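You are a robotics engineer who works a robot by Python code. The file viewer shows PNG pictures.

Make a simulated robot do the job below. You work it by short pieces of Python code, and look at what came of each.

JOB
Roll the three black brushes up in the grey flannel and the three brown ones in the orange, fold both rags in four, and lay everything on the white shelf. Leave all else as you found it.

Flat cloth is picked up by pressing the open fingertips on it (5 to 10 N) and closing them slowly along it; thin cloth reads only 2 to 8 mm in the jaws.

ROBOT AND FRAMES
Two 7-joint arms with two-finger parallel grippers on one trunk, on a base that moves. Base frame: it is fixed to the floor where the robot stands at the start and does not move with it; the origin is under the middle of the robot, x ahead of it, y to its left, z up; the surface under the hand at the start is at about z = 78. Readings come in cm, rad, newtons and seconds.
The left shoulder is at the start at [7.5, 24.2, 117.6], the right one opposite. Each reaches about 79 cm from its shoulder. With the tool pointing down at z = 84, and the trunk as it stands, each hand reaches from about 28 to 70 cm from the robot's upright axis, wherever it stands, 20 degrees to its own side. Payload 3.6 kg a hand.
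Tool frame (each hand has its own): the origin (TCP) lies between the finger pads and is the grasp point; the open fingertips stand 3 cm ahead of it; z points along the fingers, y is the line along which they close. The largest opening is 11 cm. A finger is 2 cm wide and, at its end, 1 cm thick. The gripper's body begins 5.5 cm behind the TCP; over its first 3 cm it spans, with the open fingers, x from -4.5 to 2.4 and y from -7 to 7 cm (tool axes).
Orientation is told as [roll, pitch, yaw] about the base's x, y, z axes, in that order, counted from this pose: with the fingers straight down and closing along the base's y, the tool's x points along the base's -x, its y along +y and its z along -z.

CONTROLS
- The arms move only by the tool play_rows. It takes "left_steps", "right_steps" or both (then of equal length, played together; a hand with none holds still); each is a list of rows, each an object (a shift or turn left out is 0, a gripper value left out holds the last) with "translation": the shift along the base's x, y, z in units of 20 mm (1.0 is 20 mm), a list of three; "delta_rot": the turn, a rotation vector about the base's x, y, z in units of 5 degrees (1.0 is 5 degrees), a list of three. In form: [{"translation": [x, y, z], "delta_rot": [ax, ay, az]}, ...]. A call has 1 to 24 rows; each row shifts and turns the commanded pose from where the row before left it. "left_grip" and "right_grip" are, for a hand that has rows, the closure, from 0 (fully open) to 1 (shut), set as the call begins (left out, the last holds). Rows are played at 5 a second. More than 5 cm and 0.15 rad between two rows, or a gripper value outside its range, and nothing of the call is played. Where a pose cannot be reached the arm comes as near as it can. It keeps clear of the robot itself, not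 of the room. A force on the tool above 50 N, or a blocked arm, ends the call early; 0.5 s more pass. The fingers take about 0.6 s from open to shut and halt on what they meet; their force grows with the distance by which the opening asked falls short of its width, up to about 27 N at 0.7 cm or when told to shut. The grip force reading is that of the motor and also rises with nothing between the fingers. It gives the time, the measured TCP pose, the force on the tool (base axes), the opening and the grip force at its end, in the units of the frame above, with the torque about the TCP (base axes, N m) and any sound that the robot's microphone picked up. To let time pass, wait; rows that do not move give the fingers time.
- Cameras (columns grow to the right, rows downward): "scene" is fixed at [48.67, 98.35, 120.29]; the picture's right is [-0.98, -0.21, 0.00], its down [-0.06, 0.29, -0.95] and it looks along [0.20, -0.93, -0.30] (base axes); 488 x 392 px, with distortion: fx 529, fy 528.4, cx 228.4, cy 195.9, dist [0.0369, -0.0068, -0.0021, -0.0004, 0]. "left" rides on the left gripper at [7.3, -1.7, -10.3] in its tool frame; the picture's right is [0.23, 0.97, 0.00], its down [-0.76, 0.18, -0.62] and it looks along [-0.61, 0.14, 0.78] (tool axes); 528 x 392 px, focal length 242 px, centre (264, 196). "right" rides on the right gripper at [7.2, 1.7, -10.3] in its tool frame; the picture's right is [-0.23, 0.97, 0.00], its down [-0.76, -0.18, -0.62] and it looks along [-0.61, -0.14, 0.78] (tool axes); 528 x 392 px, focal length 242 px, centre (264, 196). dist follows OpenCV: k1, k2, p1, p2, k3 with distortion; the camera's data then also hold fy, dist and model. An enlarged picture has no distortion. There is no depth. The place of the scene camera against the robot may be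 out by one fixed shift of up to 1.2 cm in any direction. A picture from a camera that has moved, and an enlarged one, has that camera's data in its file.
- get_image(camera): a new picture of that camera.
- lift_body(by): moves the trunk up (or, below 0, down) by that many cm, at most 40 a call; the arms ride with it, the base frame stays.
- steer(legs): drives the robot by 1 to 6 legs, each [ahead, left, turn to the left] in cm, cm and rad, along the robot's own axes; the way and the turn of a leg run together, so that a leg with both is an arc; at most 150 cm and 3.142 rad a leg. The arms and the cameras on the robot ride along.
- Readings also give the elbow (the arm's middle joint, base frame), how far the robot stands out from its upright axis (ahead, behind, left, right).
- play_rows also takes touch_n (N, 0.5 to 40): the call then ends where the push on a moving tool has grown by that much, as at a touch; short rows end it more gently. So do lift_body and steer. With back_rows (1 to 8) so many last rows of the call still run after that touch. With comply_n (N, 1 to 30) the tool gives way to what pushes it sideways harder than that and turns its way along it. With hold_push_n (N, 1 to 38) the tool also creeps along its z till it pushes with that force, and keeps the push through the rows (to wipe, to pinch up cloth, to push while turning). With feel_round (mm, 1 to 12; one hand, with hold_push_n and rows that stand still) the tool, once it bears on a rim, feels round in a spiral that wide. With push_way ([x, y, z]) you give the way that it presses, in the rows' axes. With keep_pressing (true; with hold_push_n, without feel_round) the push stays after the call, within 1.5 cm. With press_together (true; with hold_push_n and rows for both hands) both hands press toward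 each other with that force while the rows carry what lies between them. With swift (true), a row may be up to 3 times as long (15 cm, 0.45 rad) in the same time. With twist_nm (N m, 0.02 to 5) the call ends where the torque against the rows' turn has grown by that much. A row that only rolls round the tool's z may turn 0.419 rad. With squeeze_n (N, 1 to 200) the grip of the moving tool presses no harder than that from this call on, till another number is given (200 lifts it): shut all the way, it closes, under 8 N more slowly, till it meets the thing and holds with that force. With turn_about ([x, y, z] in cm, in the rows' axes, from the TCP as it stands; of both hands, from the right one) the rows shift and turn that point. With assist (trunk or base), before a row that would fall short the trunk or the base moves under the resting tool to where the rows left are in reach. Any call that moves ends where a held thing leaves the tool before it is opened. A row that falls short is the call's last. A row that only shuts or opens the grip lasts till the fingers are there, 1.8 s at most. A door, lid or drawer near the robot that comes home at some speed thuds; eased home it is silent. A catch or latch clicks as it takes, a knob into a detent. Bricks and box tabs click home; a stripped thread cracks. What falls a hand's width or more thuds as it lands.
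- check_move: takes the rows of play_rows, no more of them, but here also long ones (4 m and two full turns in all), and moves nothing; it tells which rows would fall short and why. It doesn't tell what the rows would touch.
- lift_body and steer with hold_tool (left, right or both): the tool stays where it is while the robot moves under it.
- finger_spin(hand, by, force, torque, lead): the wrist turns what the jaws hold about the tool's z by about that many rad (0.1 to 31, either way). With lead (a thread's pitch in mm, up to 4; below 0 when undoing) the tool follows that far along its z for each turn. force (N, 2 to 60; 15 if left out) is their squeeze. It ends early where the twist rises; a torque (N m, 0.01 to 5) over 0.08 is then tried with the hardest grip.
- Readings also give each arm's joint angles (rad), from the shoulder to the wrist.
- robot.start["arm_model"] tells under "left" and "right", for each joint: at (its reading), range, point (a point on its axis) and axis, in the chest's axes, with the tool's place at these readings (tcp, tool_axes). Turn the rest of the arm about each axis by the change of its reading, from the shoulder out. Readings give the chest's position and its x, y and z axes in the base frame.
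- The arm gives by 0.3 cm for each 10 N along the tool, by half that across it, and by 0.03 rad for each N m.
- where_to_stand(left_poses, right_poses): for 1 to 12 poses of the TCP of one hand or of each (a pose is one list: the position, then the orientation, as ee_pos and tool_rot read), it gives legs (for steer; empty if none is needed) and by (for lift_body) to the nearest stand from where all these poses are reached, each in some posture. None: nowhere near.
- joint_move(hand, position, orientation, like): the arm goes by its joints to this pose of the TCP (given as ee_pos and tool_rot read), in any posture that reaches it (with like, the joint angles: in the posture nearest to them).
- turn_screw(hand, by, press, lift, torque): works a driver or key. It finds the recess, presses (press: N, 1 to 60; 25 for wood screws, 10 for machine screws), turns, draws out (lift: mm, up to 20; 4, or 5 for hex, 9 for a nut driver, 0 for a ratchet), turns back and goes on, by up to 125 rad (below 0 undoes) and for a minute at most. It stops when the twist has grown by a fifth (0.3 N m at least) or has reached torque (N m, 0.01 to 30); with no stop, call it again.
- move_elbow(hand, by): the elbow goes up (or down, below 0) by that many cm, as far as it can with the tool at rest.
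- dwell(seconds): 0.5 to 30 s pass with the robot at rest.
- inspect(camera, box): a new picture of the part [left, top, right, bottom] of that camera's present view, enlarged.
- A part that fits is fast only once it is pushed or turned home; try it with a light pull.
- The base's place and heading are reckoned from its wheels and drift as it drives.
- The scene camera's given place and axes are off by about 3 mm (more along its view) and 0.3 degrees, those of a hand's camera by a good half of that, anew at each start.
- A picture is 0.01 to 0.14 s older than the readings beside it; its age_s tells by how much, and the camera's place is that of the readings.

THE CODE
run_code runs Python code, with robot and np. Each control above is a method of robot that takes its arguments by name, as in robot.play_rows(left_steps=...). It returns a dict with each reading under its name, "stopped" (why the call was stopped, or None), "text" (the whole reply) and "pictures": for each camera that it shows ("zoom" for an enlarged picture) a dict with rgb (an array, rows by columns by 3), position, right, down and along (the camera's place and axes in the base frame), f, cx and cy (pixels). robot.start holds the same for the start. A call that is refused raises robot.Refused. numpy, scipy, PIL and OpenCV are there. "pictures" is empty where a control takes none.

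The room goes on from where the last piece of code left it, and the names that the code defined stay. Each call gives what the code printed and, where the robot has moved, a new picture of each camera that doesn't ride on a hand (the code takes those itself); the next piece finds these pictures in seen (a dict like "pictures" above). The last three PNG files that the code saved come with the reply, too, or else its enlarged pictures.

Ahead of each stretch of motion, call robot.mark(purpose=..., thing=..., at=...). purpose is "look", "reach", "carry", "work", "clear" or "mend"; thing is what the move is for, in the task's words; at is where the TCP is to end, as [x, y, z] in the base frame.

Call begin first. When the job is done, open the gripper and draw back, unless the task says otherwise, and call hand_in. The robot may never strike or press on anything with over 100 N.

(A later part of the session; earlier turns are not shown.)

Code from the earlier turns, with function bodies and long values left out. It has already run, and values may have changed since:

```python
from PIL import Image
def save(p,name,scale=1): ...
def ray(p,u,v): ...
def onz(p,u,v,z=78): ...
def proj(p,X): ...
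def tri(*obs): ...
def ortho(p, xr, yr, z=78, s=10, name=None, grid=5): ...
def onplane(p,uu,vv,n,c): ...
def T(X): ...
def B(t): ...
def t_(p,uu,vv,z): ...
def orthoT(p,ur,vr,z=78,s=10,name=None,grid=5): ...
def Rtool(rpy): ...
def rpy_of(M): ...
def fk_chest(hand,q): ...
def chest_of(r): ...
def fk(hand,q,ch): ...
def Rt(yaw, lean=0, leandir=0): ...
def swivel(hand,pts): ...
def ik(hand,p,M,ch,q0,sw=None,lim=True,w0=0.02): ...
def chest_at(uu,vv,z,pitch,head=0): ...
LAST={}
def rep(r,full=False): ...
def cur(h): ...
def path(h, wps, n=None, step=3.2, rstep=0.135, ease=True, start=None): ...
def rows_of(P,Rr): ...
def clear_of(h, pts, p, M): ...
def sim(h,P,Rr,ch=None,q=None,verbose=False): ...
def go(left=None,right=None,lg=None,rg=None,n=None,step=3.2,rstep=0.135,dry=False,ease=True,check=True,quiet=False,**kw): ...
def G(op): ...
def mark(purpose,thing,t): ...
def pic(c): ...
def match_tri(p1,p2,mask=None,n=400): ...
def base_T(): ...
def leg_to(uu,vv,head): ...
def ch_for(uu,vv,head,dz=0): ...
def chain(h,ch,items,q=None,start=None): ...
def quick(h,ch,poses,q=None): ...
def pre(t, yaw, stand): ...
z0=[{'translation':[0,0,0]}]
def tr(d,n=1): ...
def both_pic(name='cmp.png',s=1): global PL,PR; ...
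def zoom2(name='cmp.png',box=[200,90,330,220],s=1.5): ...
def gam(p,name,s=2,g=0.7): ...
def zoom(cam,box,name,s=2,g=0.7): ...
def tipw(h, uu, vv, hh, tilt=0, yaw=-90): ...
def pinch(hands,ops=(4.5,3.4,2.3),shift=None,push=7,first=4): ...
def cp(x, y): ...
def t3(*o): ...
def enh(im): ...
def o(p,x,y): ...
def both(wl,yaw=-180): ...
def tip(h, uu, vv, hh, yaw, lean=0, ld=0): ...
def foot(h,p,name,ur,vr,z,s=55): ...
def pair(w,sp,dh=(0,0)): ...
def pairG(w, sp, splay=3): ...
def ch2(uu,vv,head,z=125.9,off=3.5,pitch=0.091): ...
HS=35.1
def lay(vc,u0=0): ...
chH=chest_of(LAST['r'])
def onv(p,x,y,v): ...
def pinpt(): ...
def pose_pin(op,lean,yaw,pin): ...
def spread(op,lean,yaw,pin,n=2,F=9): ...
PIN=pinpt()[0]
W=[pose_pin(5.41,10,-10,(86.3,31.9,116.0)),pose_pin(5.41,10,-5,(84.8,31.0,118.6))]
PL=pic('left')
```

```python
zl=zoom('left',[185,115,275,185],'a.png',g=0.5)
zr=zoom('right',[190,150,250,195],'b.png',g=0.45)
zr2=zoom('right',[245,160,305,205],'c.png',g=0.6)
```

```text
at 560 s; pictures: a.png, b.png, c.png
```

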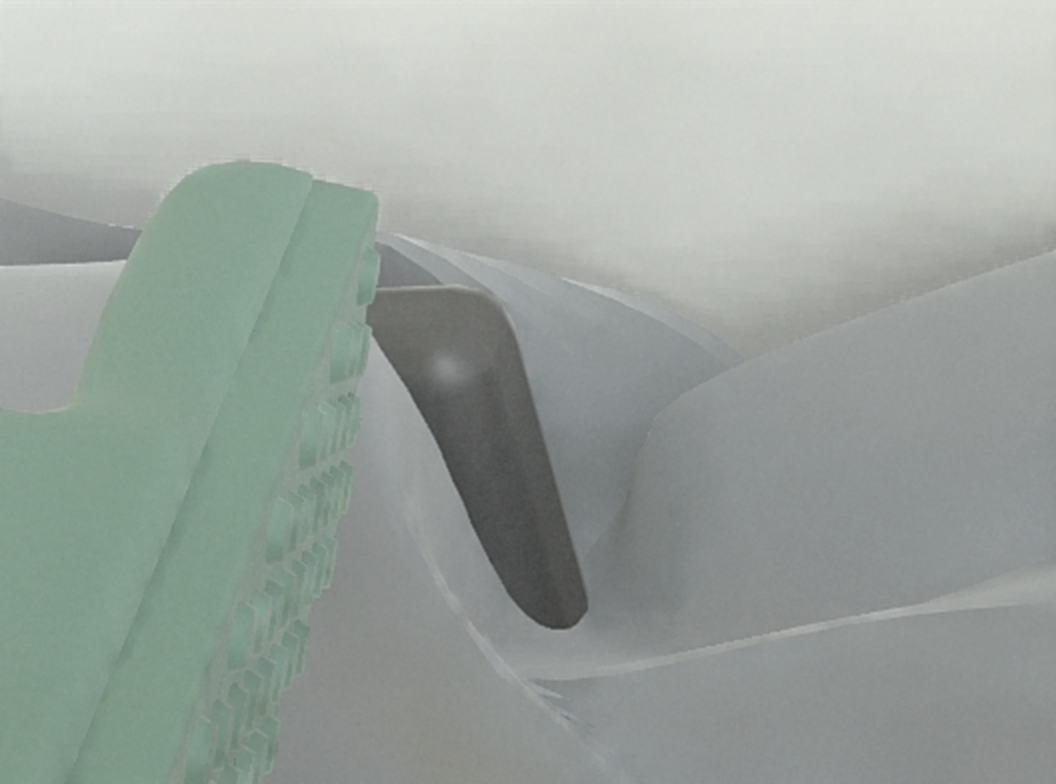

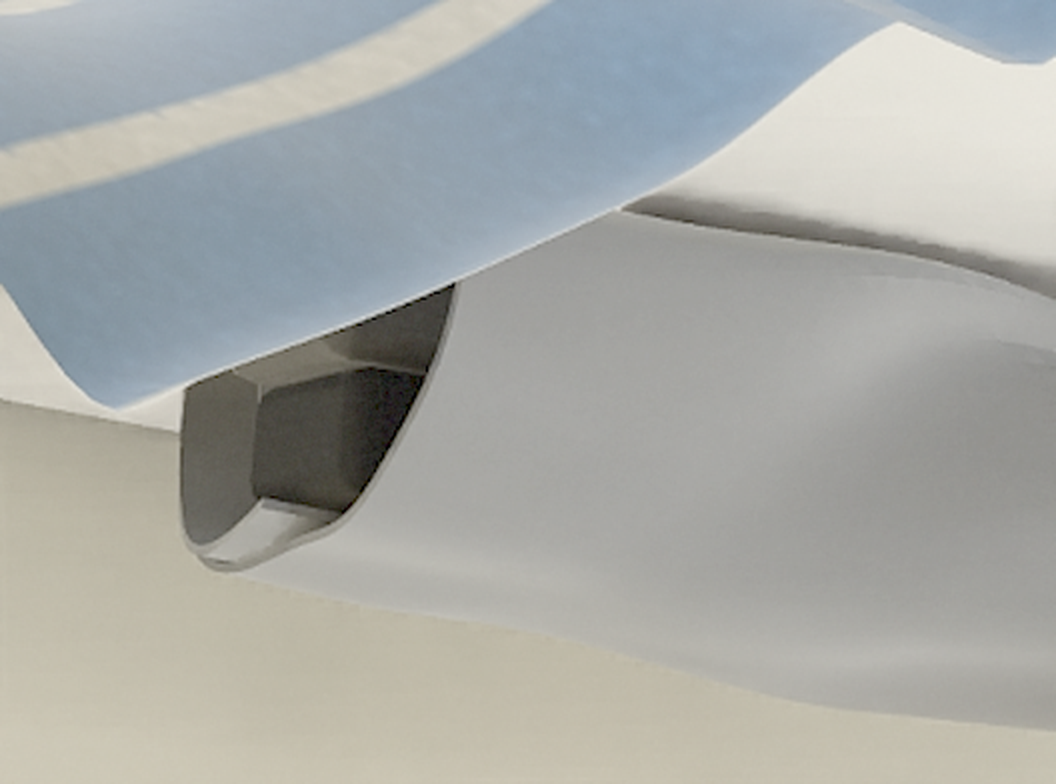

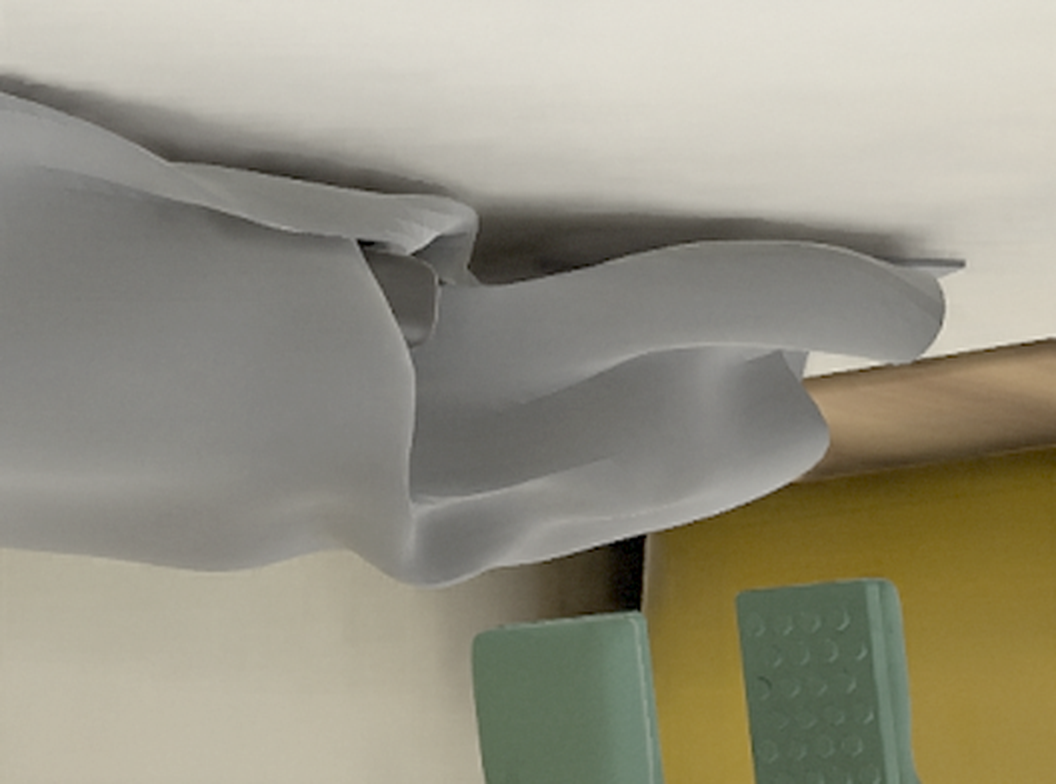

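```python
print('tip near bottom',t3(o(zl,490,293),o(zr2,432,262)))
print('tip near top',t3(o(zl,445,372),o(zr2,425,340)))
print('tip far top',T(onz(zl,565/2,625/2,114.9)))
PL=pic('left')
orthoT(PL,(80,94),(19,37),114.5,56,'a.png',1)
print(T(PL['position']),pinpt())
print('right-end brush',[onv(zr,345,365,vv) for vv in (12,13,14,15)],[onv(zr,255,390,vv) for vv in (12,13,14,15)],[onv(zr,182,450,vv) for vv in (11,12,13)],[onv(zr,440,350,vv) for vv in (10,11,12)])
```

```text
tip near bottom (array([ 85.99,  24.51, 114.19]), [0.31, 0.31])
tip near top (array([ 86.14,  24.5 , 115.17]), [0.33, 0.33])
tip far top [ 88.52  25.25 114.9 ]
[ 77.34  29.19 132.05] (array([ 84.76,  31.29, 118.12]), array([ 84.18,  24.35, 119.44]))
right-end brush [array([ 90. ,  12. , 114.6]), array([ 91.3,  13. , 114.2]), array([ 92.6,  14. , 113.8]), array([ 93.9,  15. , 113.4])] [array([ 91.6,  12. , 114.6]), array([ 92.9,  13. , 114.2]), array([ 94.3,  14. , 113.8]), array([ 95.6,  15. , 113.4])] [array([ 91.5,  11. , 115.4]), array([ 92.9,  12. , 115.1]), array([ 94.3,  13. , 114.7])] [array([ 86. ,  10. , 115.5]), array([ 87.2,  11. , 115.1]), array([ 88.4,  12. , 114.7])]
at 560 s; pictures: a.png
```

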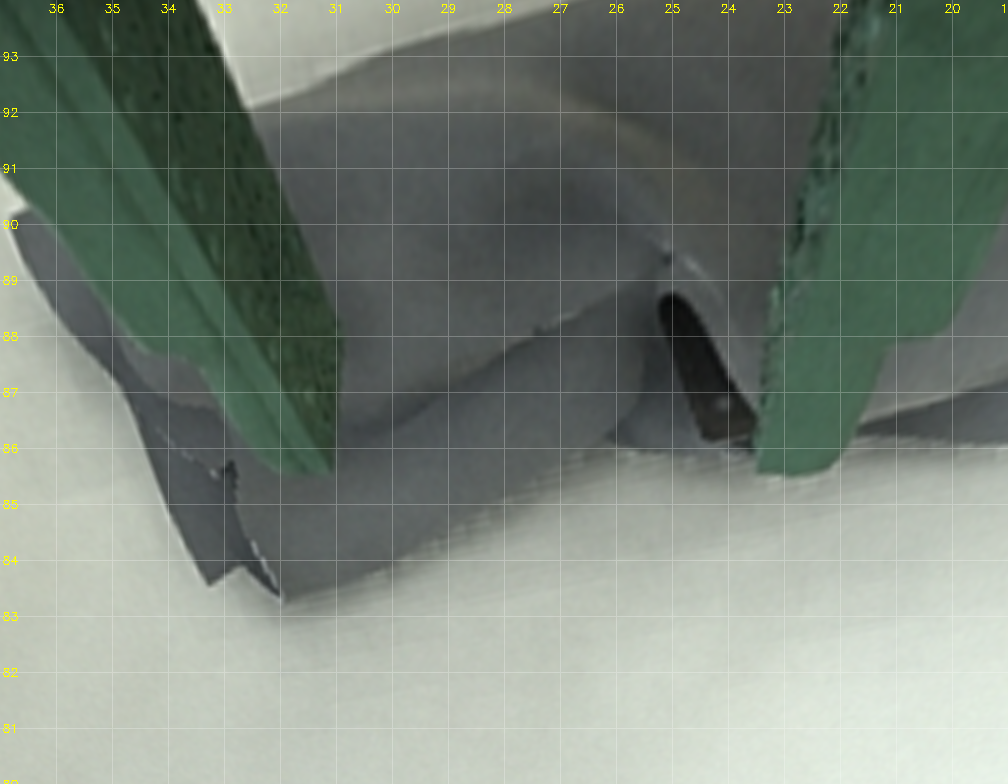

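```python
W=[pose_pin(2.6,12,6,(85.6,29.6,117.0)),pose_pin(2.6,12,10,(85.8,29.25,115.3))]
mark('mend','black brush in the grey flannel',W[-1][0])
r=go(left=W,n=4,lg=G(2.6),quiet=True);print(pinpt())
r=robot.play_rows(left_steps=tr([0,0,-0.9],1)+z0*4,hold_push_n=8,push_way=[0,0,-1]);LAST['r']=r;print(r['left_force'],pinpt())
zl=zoom('left',[130,80,370,240],'c.png',g=0.5)
for op,ln,yw,p in ((3.6,11,10,(85.7,30.1)),(4.6,10,10,(85.6,31.0))):
    r=spread(op,ln,yw,p,F=8)
zl=zoom('left',[110,80,370,250],'a.png',g=0.5)
zr=zoom('right',[190,130,320,220],'b.png',g=0.6)
```

```text
(array([ 85.91,  29.21, 115.33]), array([ 86.6 ,  25.29, 116.27]))
[-1.3, -0.2, 4.9] (array([ 85.83,  29.18, 113.85]), array([ 86.51,  25.28, 114.8 ]))
op 3.57 gf 0.0 F [-0.5, -2.5, 6.5] pin,push (array([ 85.74,  29.84, 113.78]), array([ 86.63,  24.92, 114.87])) None
op 4.49 gf 0.1 F [0.7, -2.6, 7.3] pin,push (array([ 85.55,  31.01, 113.76]), array([ 86.58,  25.17, 114.91])) None
at 565 s; pictures: scene, c.png, a.png, b.png
```

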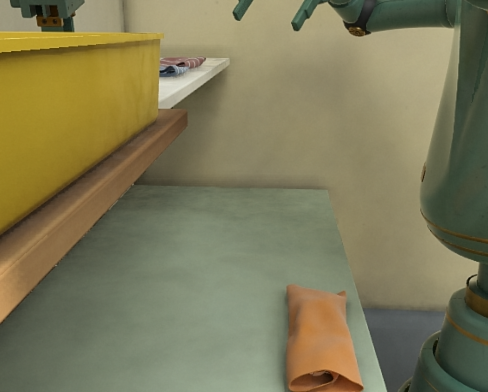

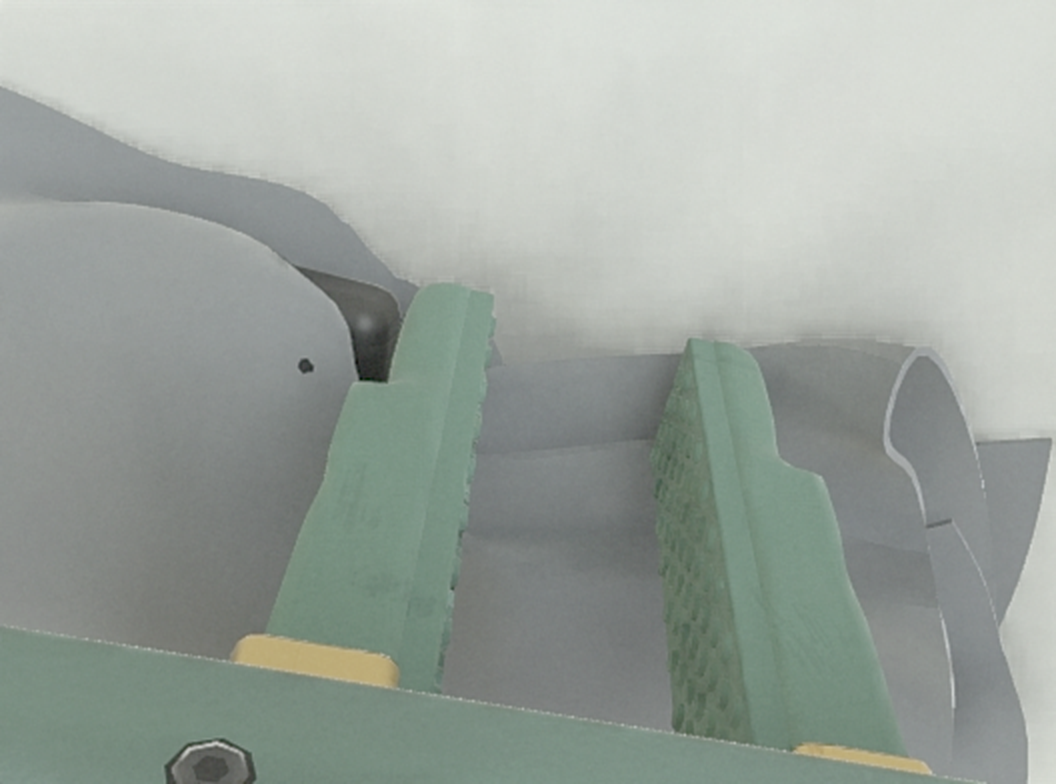

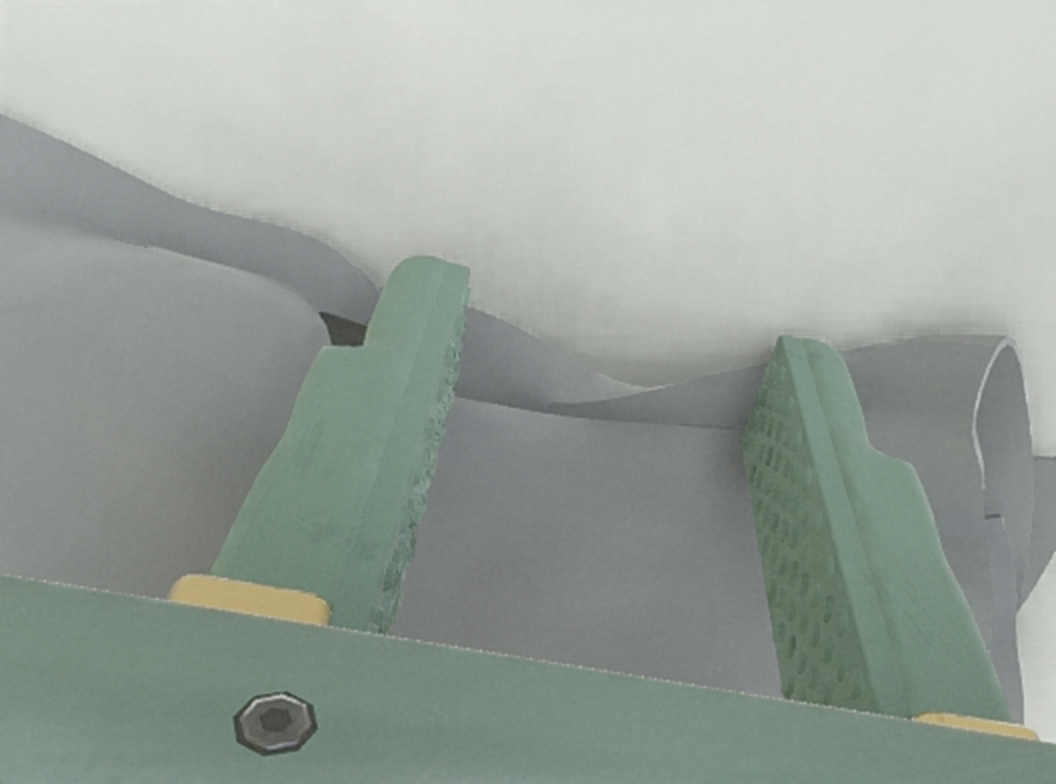

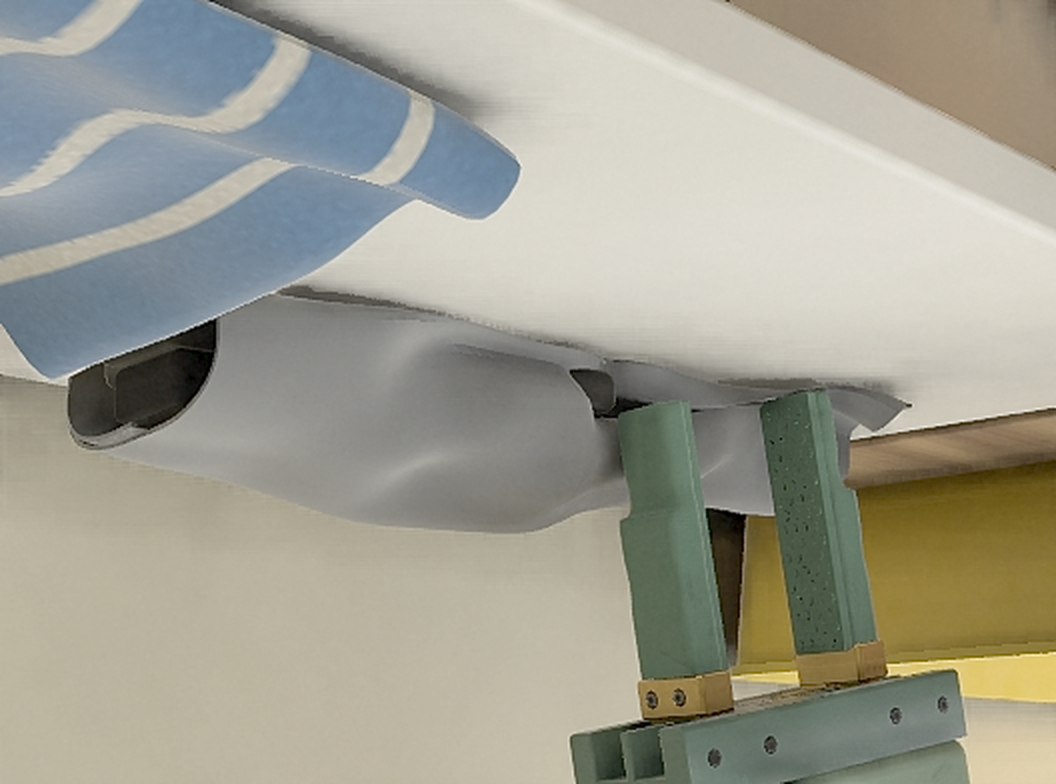

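```python
r=spread(4.5,10,-12,(87.9,32.2),n=4,F=6)
zl=zoom('left',[110,80,370,250],'c.png',g=0.5)
W=[pose_pin(4.5,10,-12,(87.6,32.3,116.2)),pose_pin(4.5,8,-6,(85,32.5,119.5))]
r=go(left=W,n=4,quiet=True)
PL=pic('left');PR=pic('right')
zl=zoom('left',[60,50,400,260],'a.png',g=0.5)
zr=zoom('right',[190,130,320,220],'b.png',g=0.6)
orthoT(PL,(80,100),(8,40),115.0,33,'c.png',2)
```

```text
op 4.52 gf 0.0 F [-1.5, -1.4, 6.4] pin,push (array([ 87.88,  32.38, 113.77]), array([ 86.66,  26.54, 114.92])) None
at 568 s; pictures: scene, a.png, b.png, c.png
```

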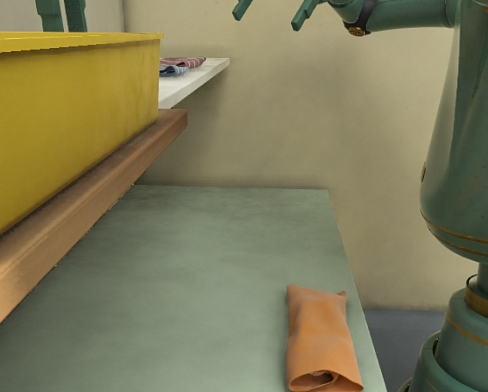

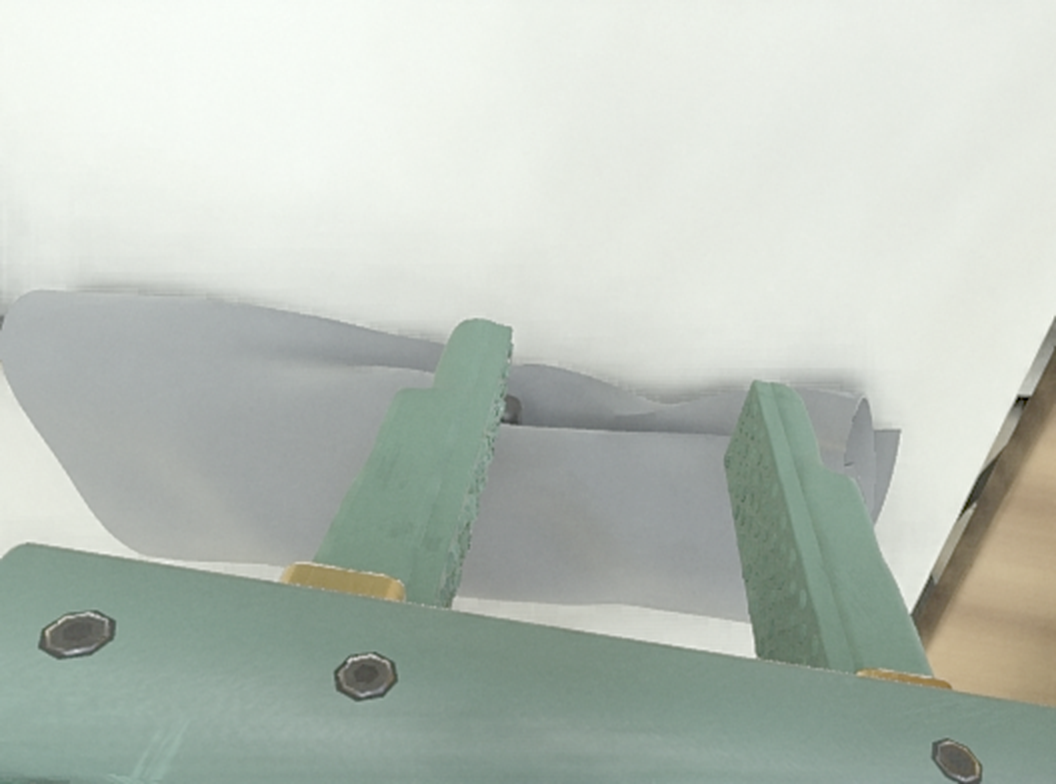

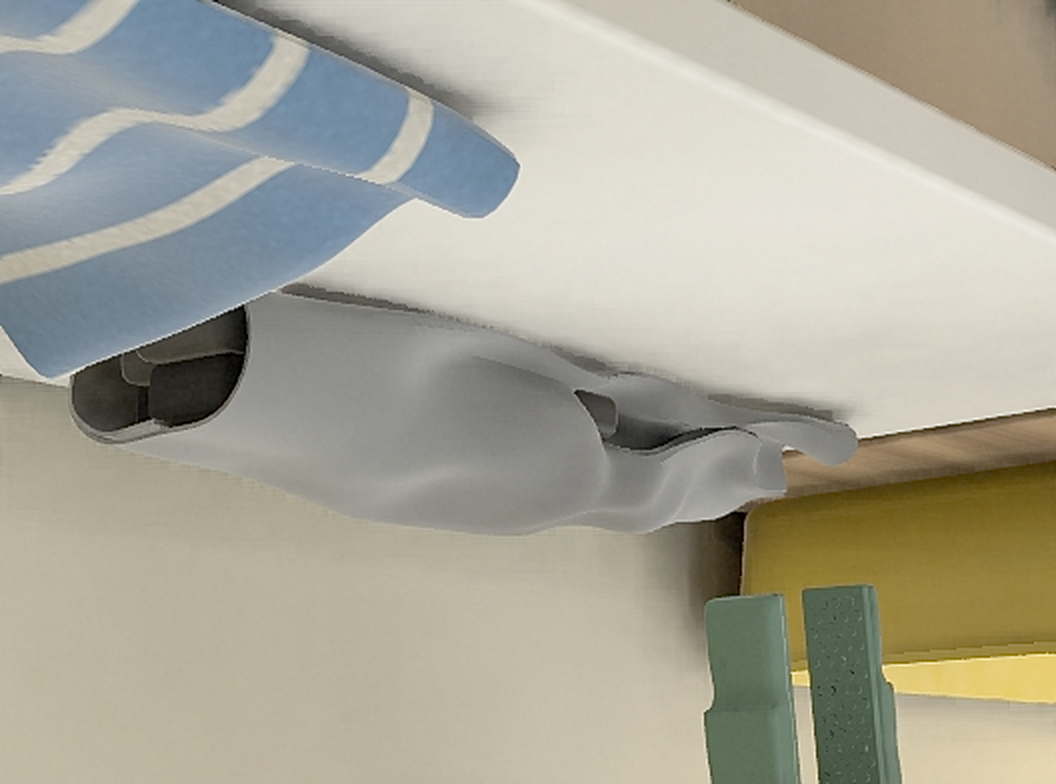

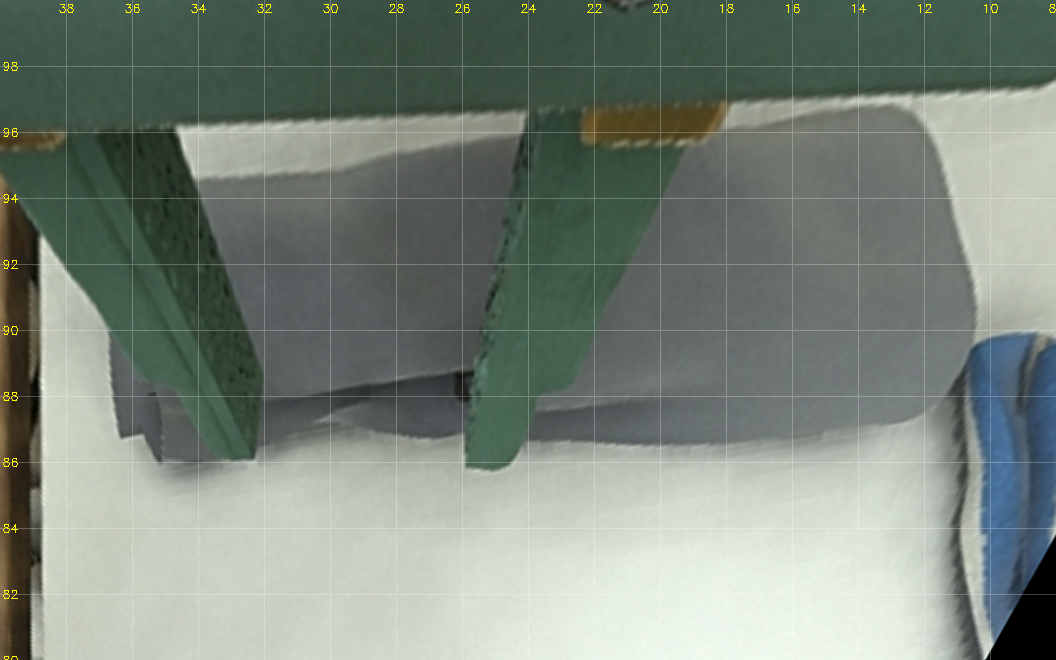

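```python
zr=zoom('right',[190,155,235,190],'b.png',g=0.45)
zr2=zoom('right',[240,160,300,205],'c.png',g=0.6)
zl=zoom('left',[40,110,140,210],'a.png',g=0.5)
```

```text
at 568 s; pictures: b.png, c.png, a.png
```

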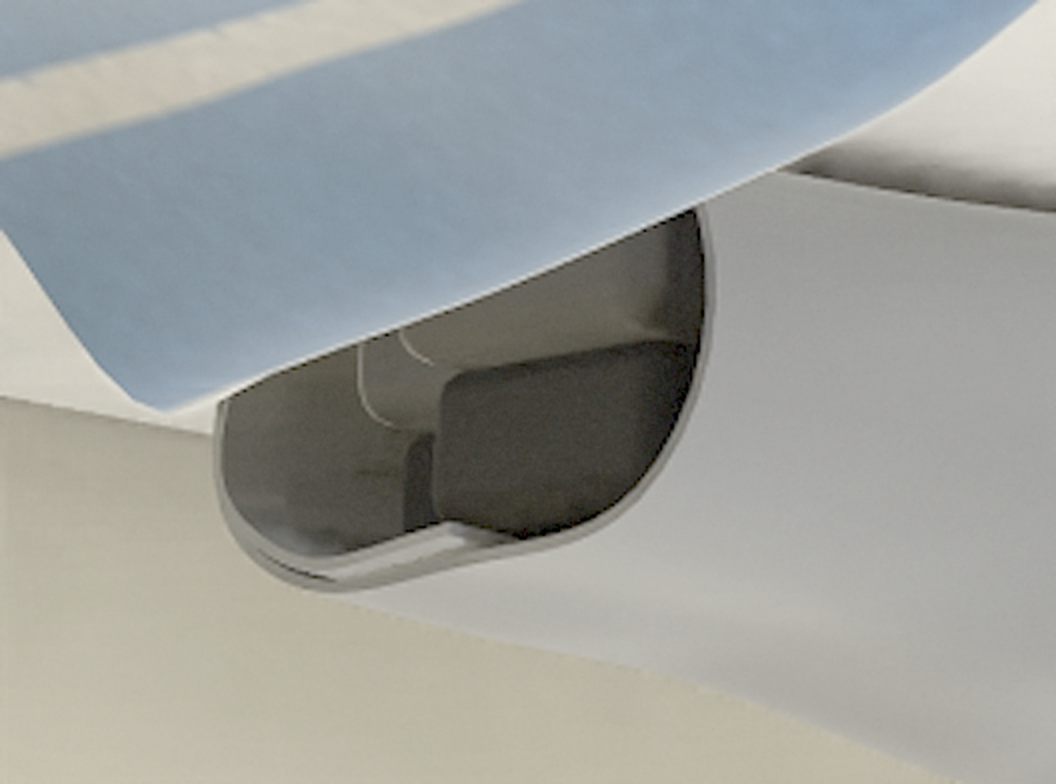

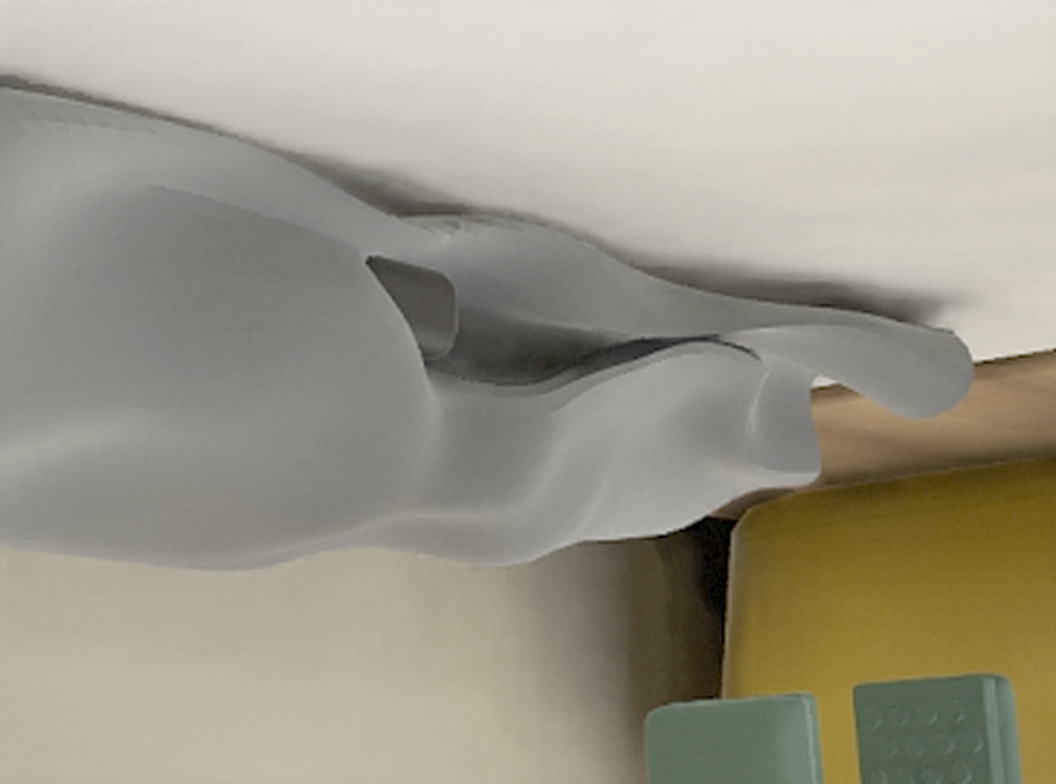

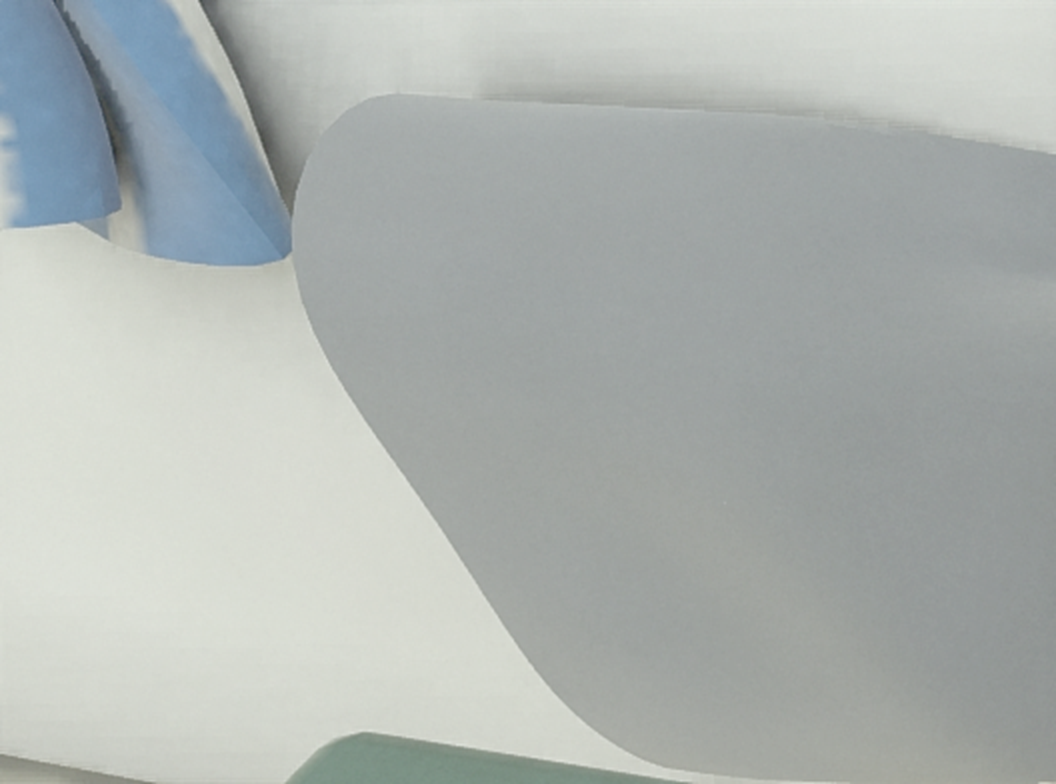

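```python
W=[tip('left',74,27,HS+7,-25,4,0),tip('left',62,25,HS+2,-55),tip('left',57,24.6,22,-82),tip('left',54.3,24.6,9,-92),tip('left',54.2,24.6,4.2,-92)]
go(left=W,dry=True)
q,st=chain('left',chH,[('to orange',W+[tip('left',54.2,24.6,0.45,-92)]),('up',[tip('left',54.5,24.6,6,-92),tip('left',56,24,13,-125),tip('left',57.5,23,20,-190),tip('left',60,24,28,-255),tip('left',61,24.5,HS,-272),tip('left',63,24.5,HS+6,-272)]),('lay',[tip('left',72,24.5,HS+5,-272),tip('left',80,24.5,HS+0.5,-272)])])
```

```text
rows 20
left sim: err 0.00 shelf 4.9 wall 73.5 end q [ 1.16  1.06 -1.87  2.3   1.27 -1.45  0.49] elb [ 54.85  51.14 116.28] sw 98
check: every row is in reach
to orange: left sim: err 0.00 shelf 4.9 wall 73.5 end q [ 1.08  1.01 -1.9   2.19  1.17 -1.36  0.46] elb [ 54.97  50.17 114.54] sw 100
up: left sim: err 0.00 shelf 5.3 wall 68.4 end q [ 2.04  1.07 -1.44  2.14  2.86 -2.35 -2.46] elb [ 55.94  51.05 132.52] sw 84
lay: left sim: err 0.00 shelf 3.3 wall 68.7 end q [ 1.71  0.84 -1.31  1.5   2.48 -2.39 -2.91] elb [ 61.22  44.79 127.56] sw 78
at 568 s; pictures: scene
```

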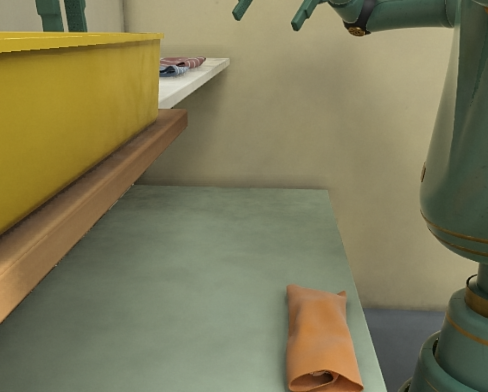

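```python
mark('reach','orange flannel roll',tip('left',54.2,24.6,0.45,-92)[0])
r=go(left=W,lg=G(10.0))
PL=pic('left');Image.fromarray(PL['rgb']).resize((1056,784),Image.LANCZOS).save('a.png')
zs=zoom('scene',[255,262,385,392],'b.png')
foot('left',PL,'c.png',(46,62),(14,34),80.0,45)
```

```text
t 572.8 stopped: None
  left T [54.26 24.59 85.68] rot [  0.     0.4  -92.27] F [-0.2, 0.0, 0.0] op 10.06 gf 0.1 elb [ 54.9   51.09 116.09] q [ 1.15  1.05 -1.87  2.3   1.28 -1.47  0.49]
  right T [ 62.21  -6.11 123.12] rot [-10.71 -42.8   67.01] F [-0.4, -0.6, 0.5] op 11.02 gf 0.0 elb [ 42.36 -38.99 123.02] q [ 1.51  0.62 -0.99  2.1  -2.11  1.58  2.76]
  base [20.56, 10.46, -0.145] chest [ 25.28   7.46 125.74] pitch 0.092 out [50.0, 30.0, 57.0, 48.0]
   left joints allow a turn about the tool's z of : [3.665, -2.443]
at 573 s; pictures: scene, a.png, b.png, c.png
```

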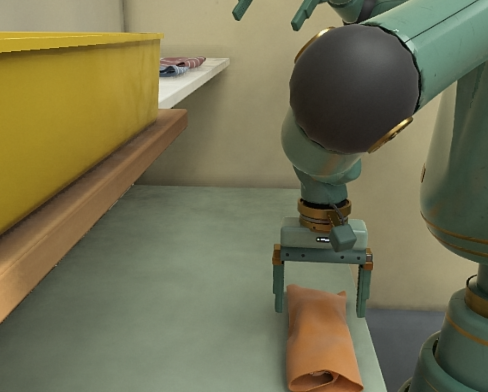

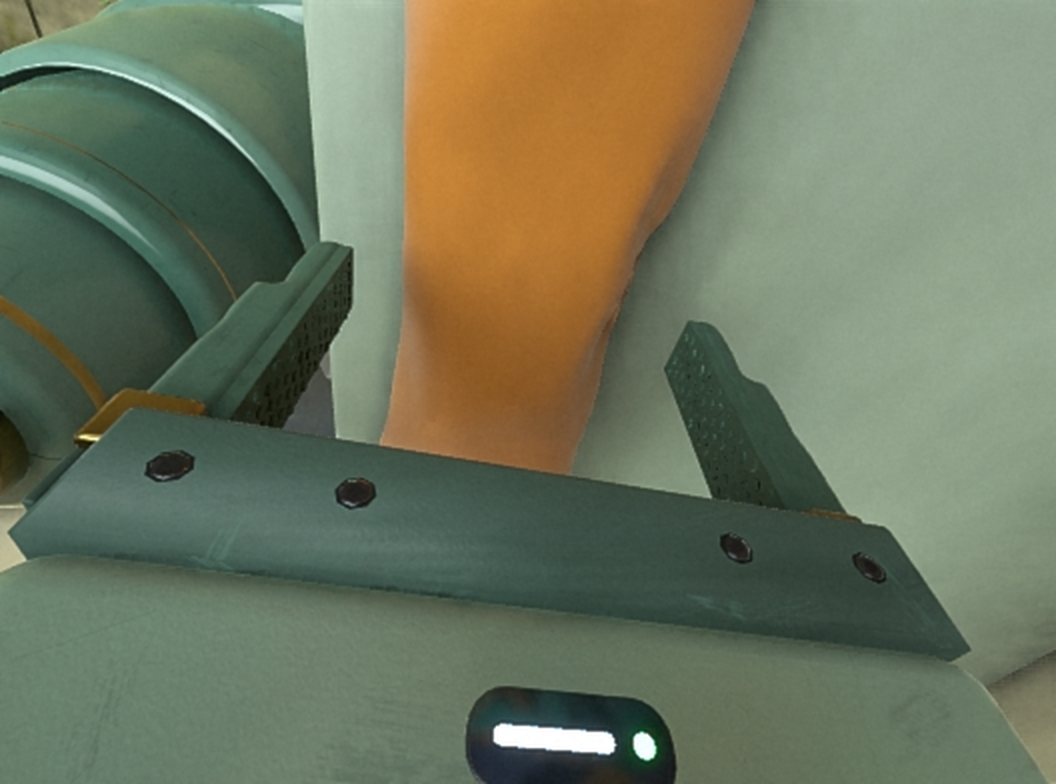

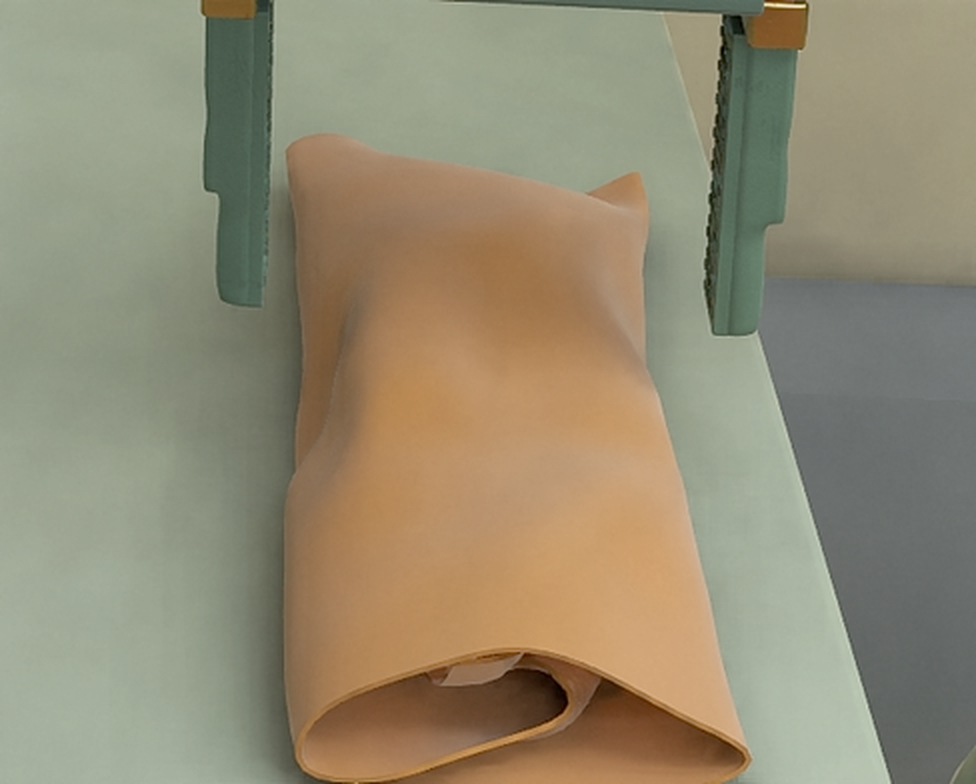

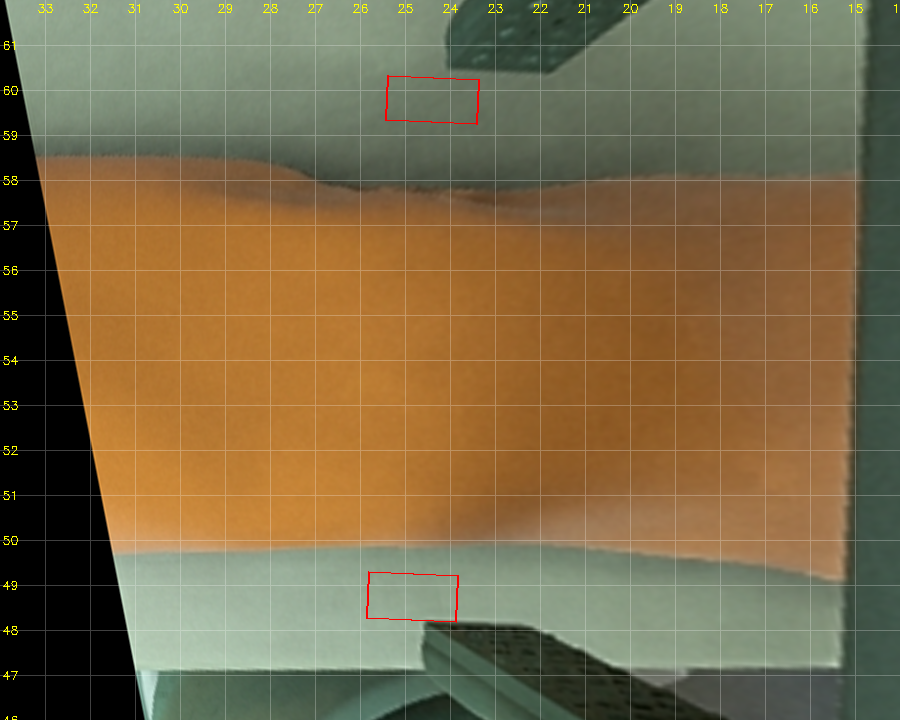

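```python
r=go(left=[tip('left',53.95,24.9,2.5,-92),tip('left',53.9,25,0.45,-92)],n=3,quiet=True)
r=robot.play_rows(left_steps=z0*2,left_grip=1.0,squeeze_n=13);LAST['r']=r;rep(r)
PL=pic('left');Image.fromarray(PL['rgb']).resize((1056,784),Image.LANCZOS).save('a.png')
zs=zoom('scene',[255,262,385,392],'b.png')
```

```text
t 576.0 stopped: None
  left T [53.9  25.04 81.98] rot [  0.    -0.11 -92.16] F [0.0, -0.2, 0.1] op 6.09 gf 11.0 elb [ 54.36  50.73 114.41] q [ 1.06  1.03 -1.88  2.21  1.16 -1.37  0.45]
  right T [ 62.23  -6.13 123.09] rot [-10.71 -42.8   67.01] F [-0.2, -0.5, 0.6] op 11.02 gf 0.0 elb [ 42.36 -38.99 123.02] q [ 1.51  0.62 -0.99  2.1  -2.11  1.58  2.76]
  base [20.56, 10.46, -0.145] chest [ 25.3    7.44 125.74] pitch 0.092 out [50.0, 30.0, 56.0, 48.0]
   left_mean force : [-0.11, -0.3, -0.22]
   right_mean force : [-0.26, -0.65, 0.58]
   left joints allow a turn about the tool's z of : [3.665, -2.618]
at 576 s; pictures: scene, a.png, b.png
```

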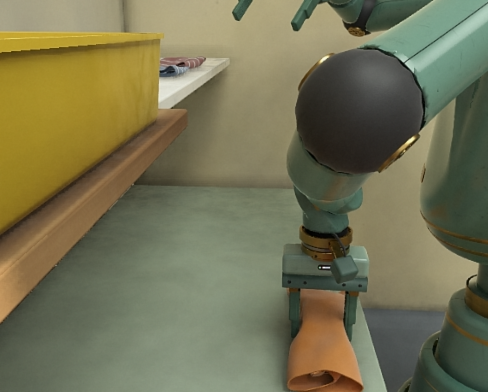

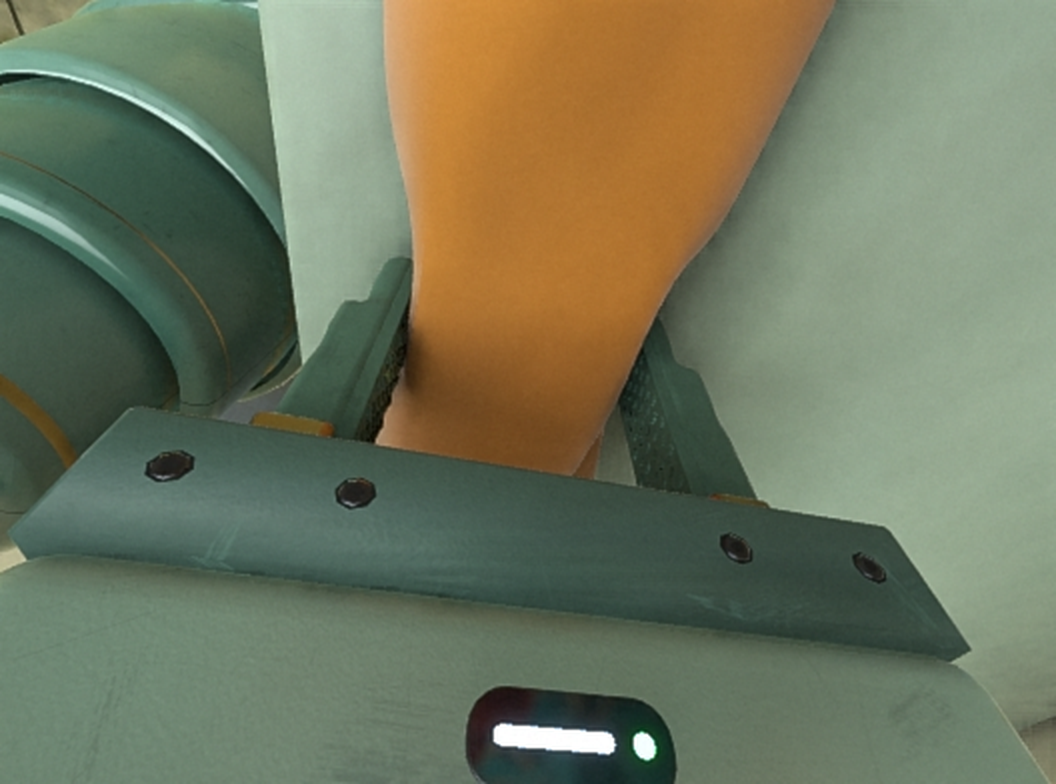

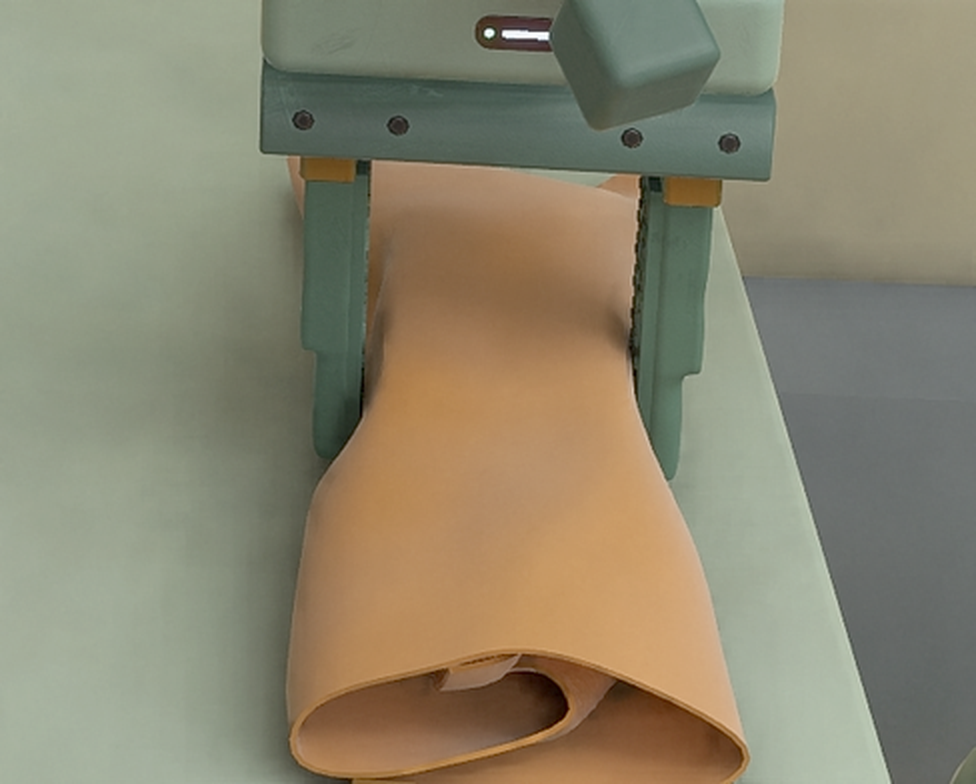

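```python
mark('carry','orange flannel roll',tip('left',80,24.5,HS+0.45,-272)[0])
r=go(left=[tip('left',54.3,24.8,5,-92),tip('left',56,24.3,14,-92)],step=2.2)
zs=zoom('scene',[225,190,385,350],'b.png')
PL=pic('left');Image.fromarray(PL['rgb']).resize((1056,784),Image.LANCZOS).save('a.png')
```

```text
t 578.2 stopped: None
  left T [55.99 24.3  95.62] rot [  0.11  -0.11 -91.76] F [-0.1, -0.1, -1.5] op 6.09 gf 13.3 elb [ 54.99  52.57 120.79] q [ 1.38  1.15 -1.75  2.46  1.66 -1.67  0.53]
  right T [ 62.23  -6.13 123.09] rot [-10.71 -42.8   67.01] F [-0.2, -0.6, 0.7] op 11.02 gf 0.0 elb [ 42.36 -38.99 123.02] q [ 1.51  0.62 -0.99  2.1  -2.11  1.58  2.76]
  base [20.56, 10.46, -0.145] chest [ 25.3    7.44 125.73] pitch 0.092 out [50.0, 30.0, 58.0, 48.0]
   left joints allow a turn about the tool's z of : [3.491, -2.443]
at 579 s; pictures: scene, b.png, a.png
```

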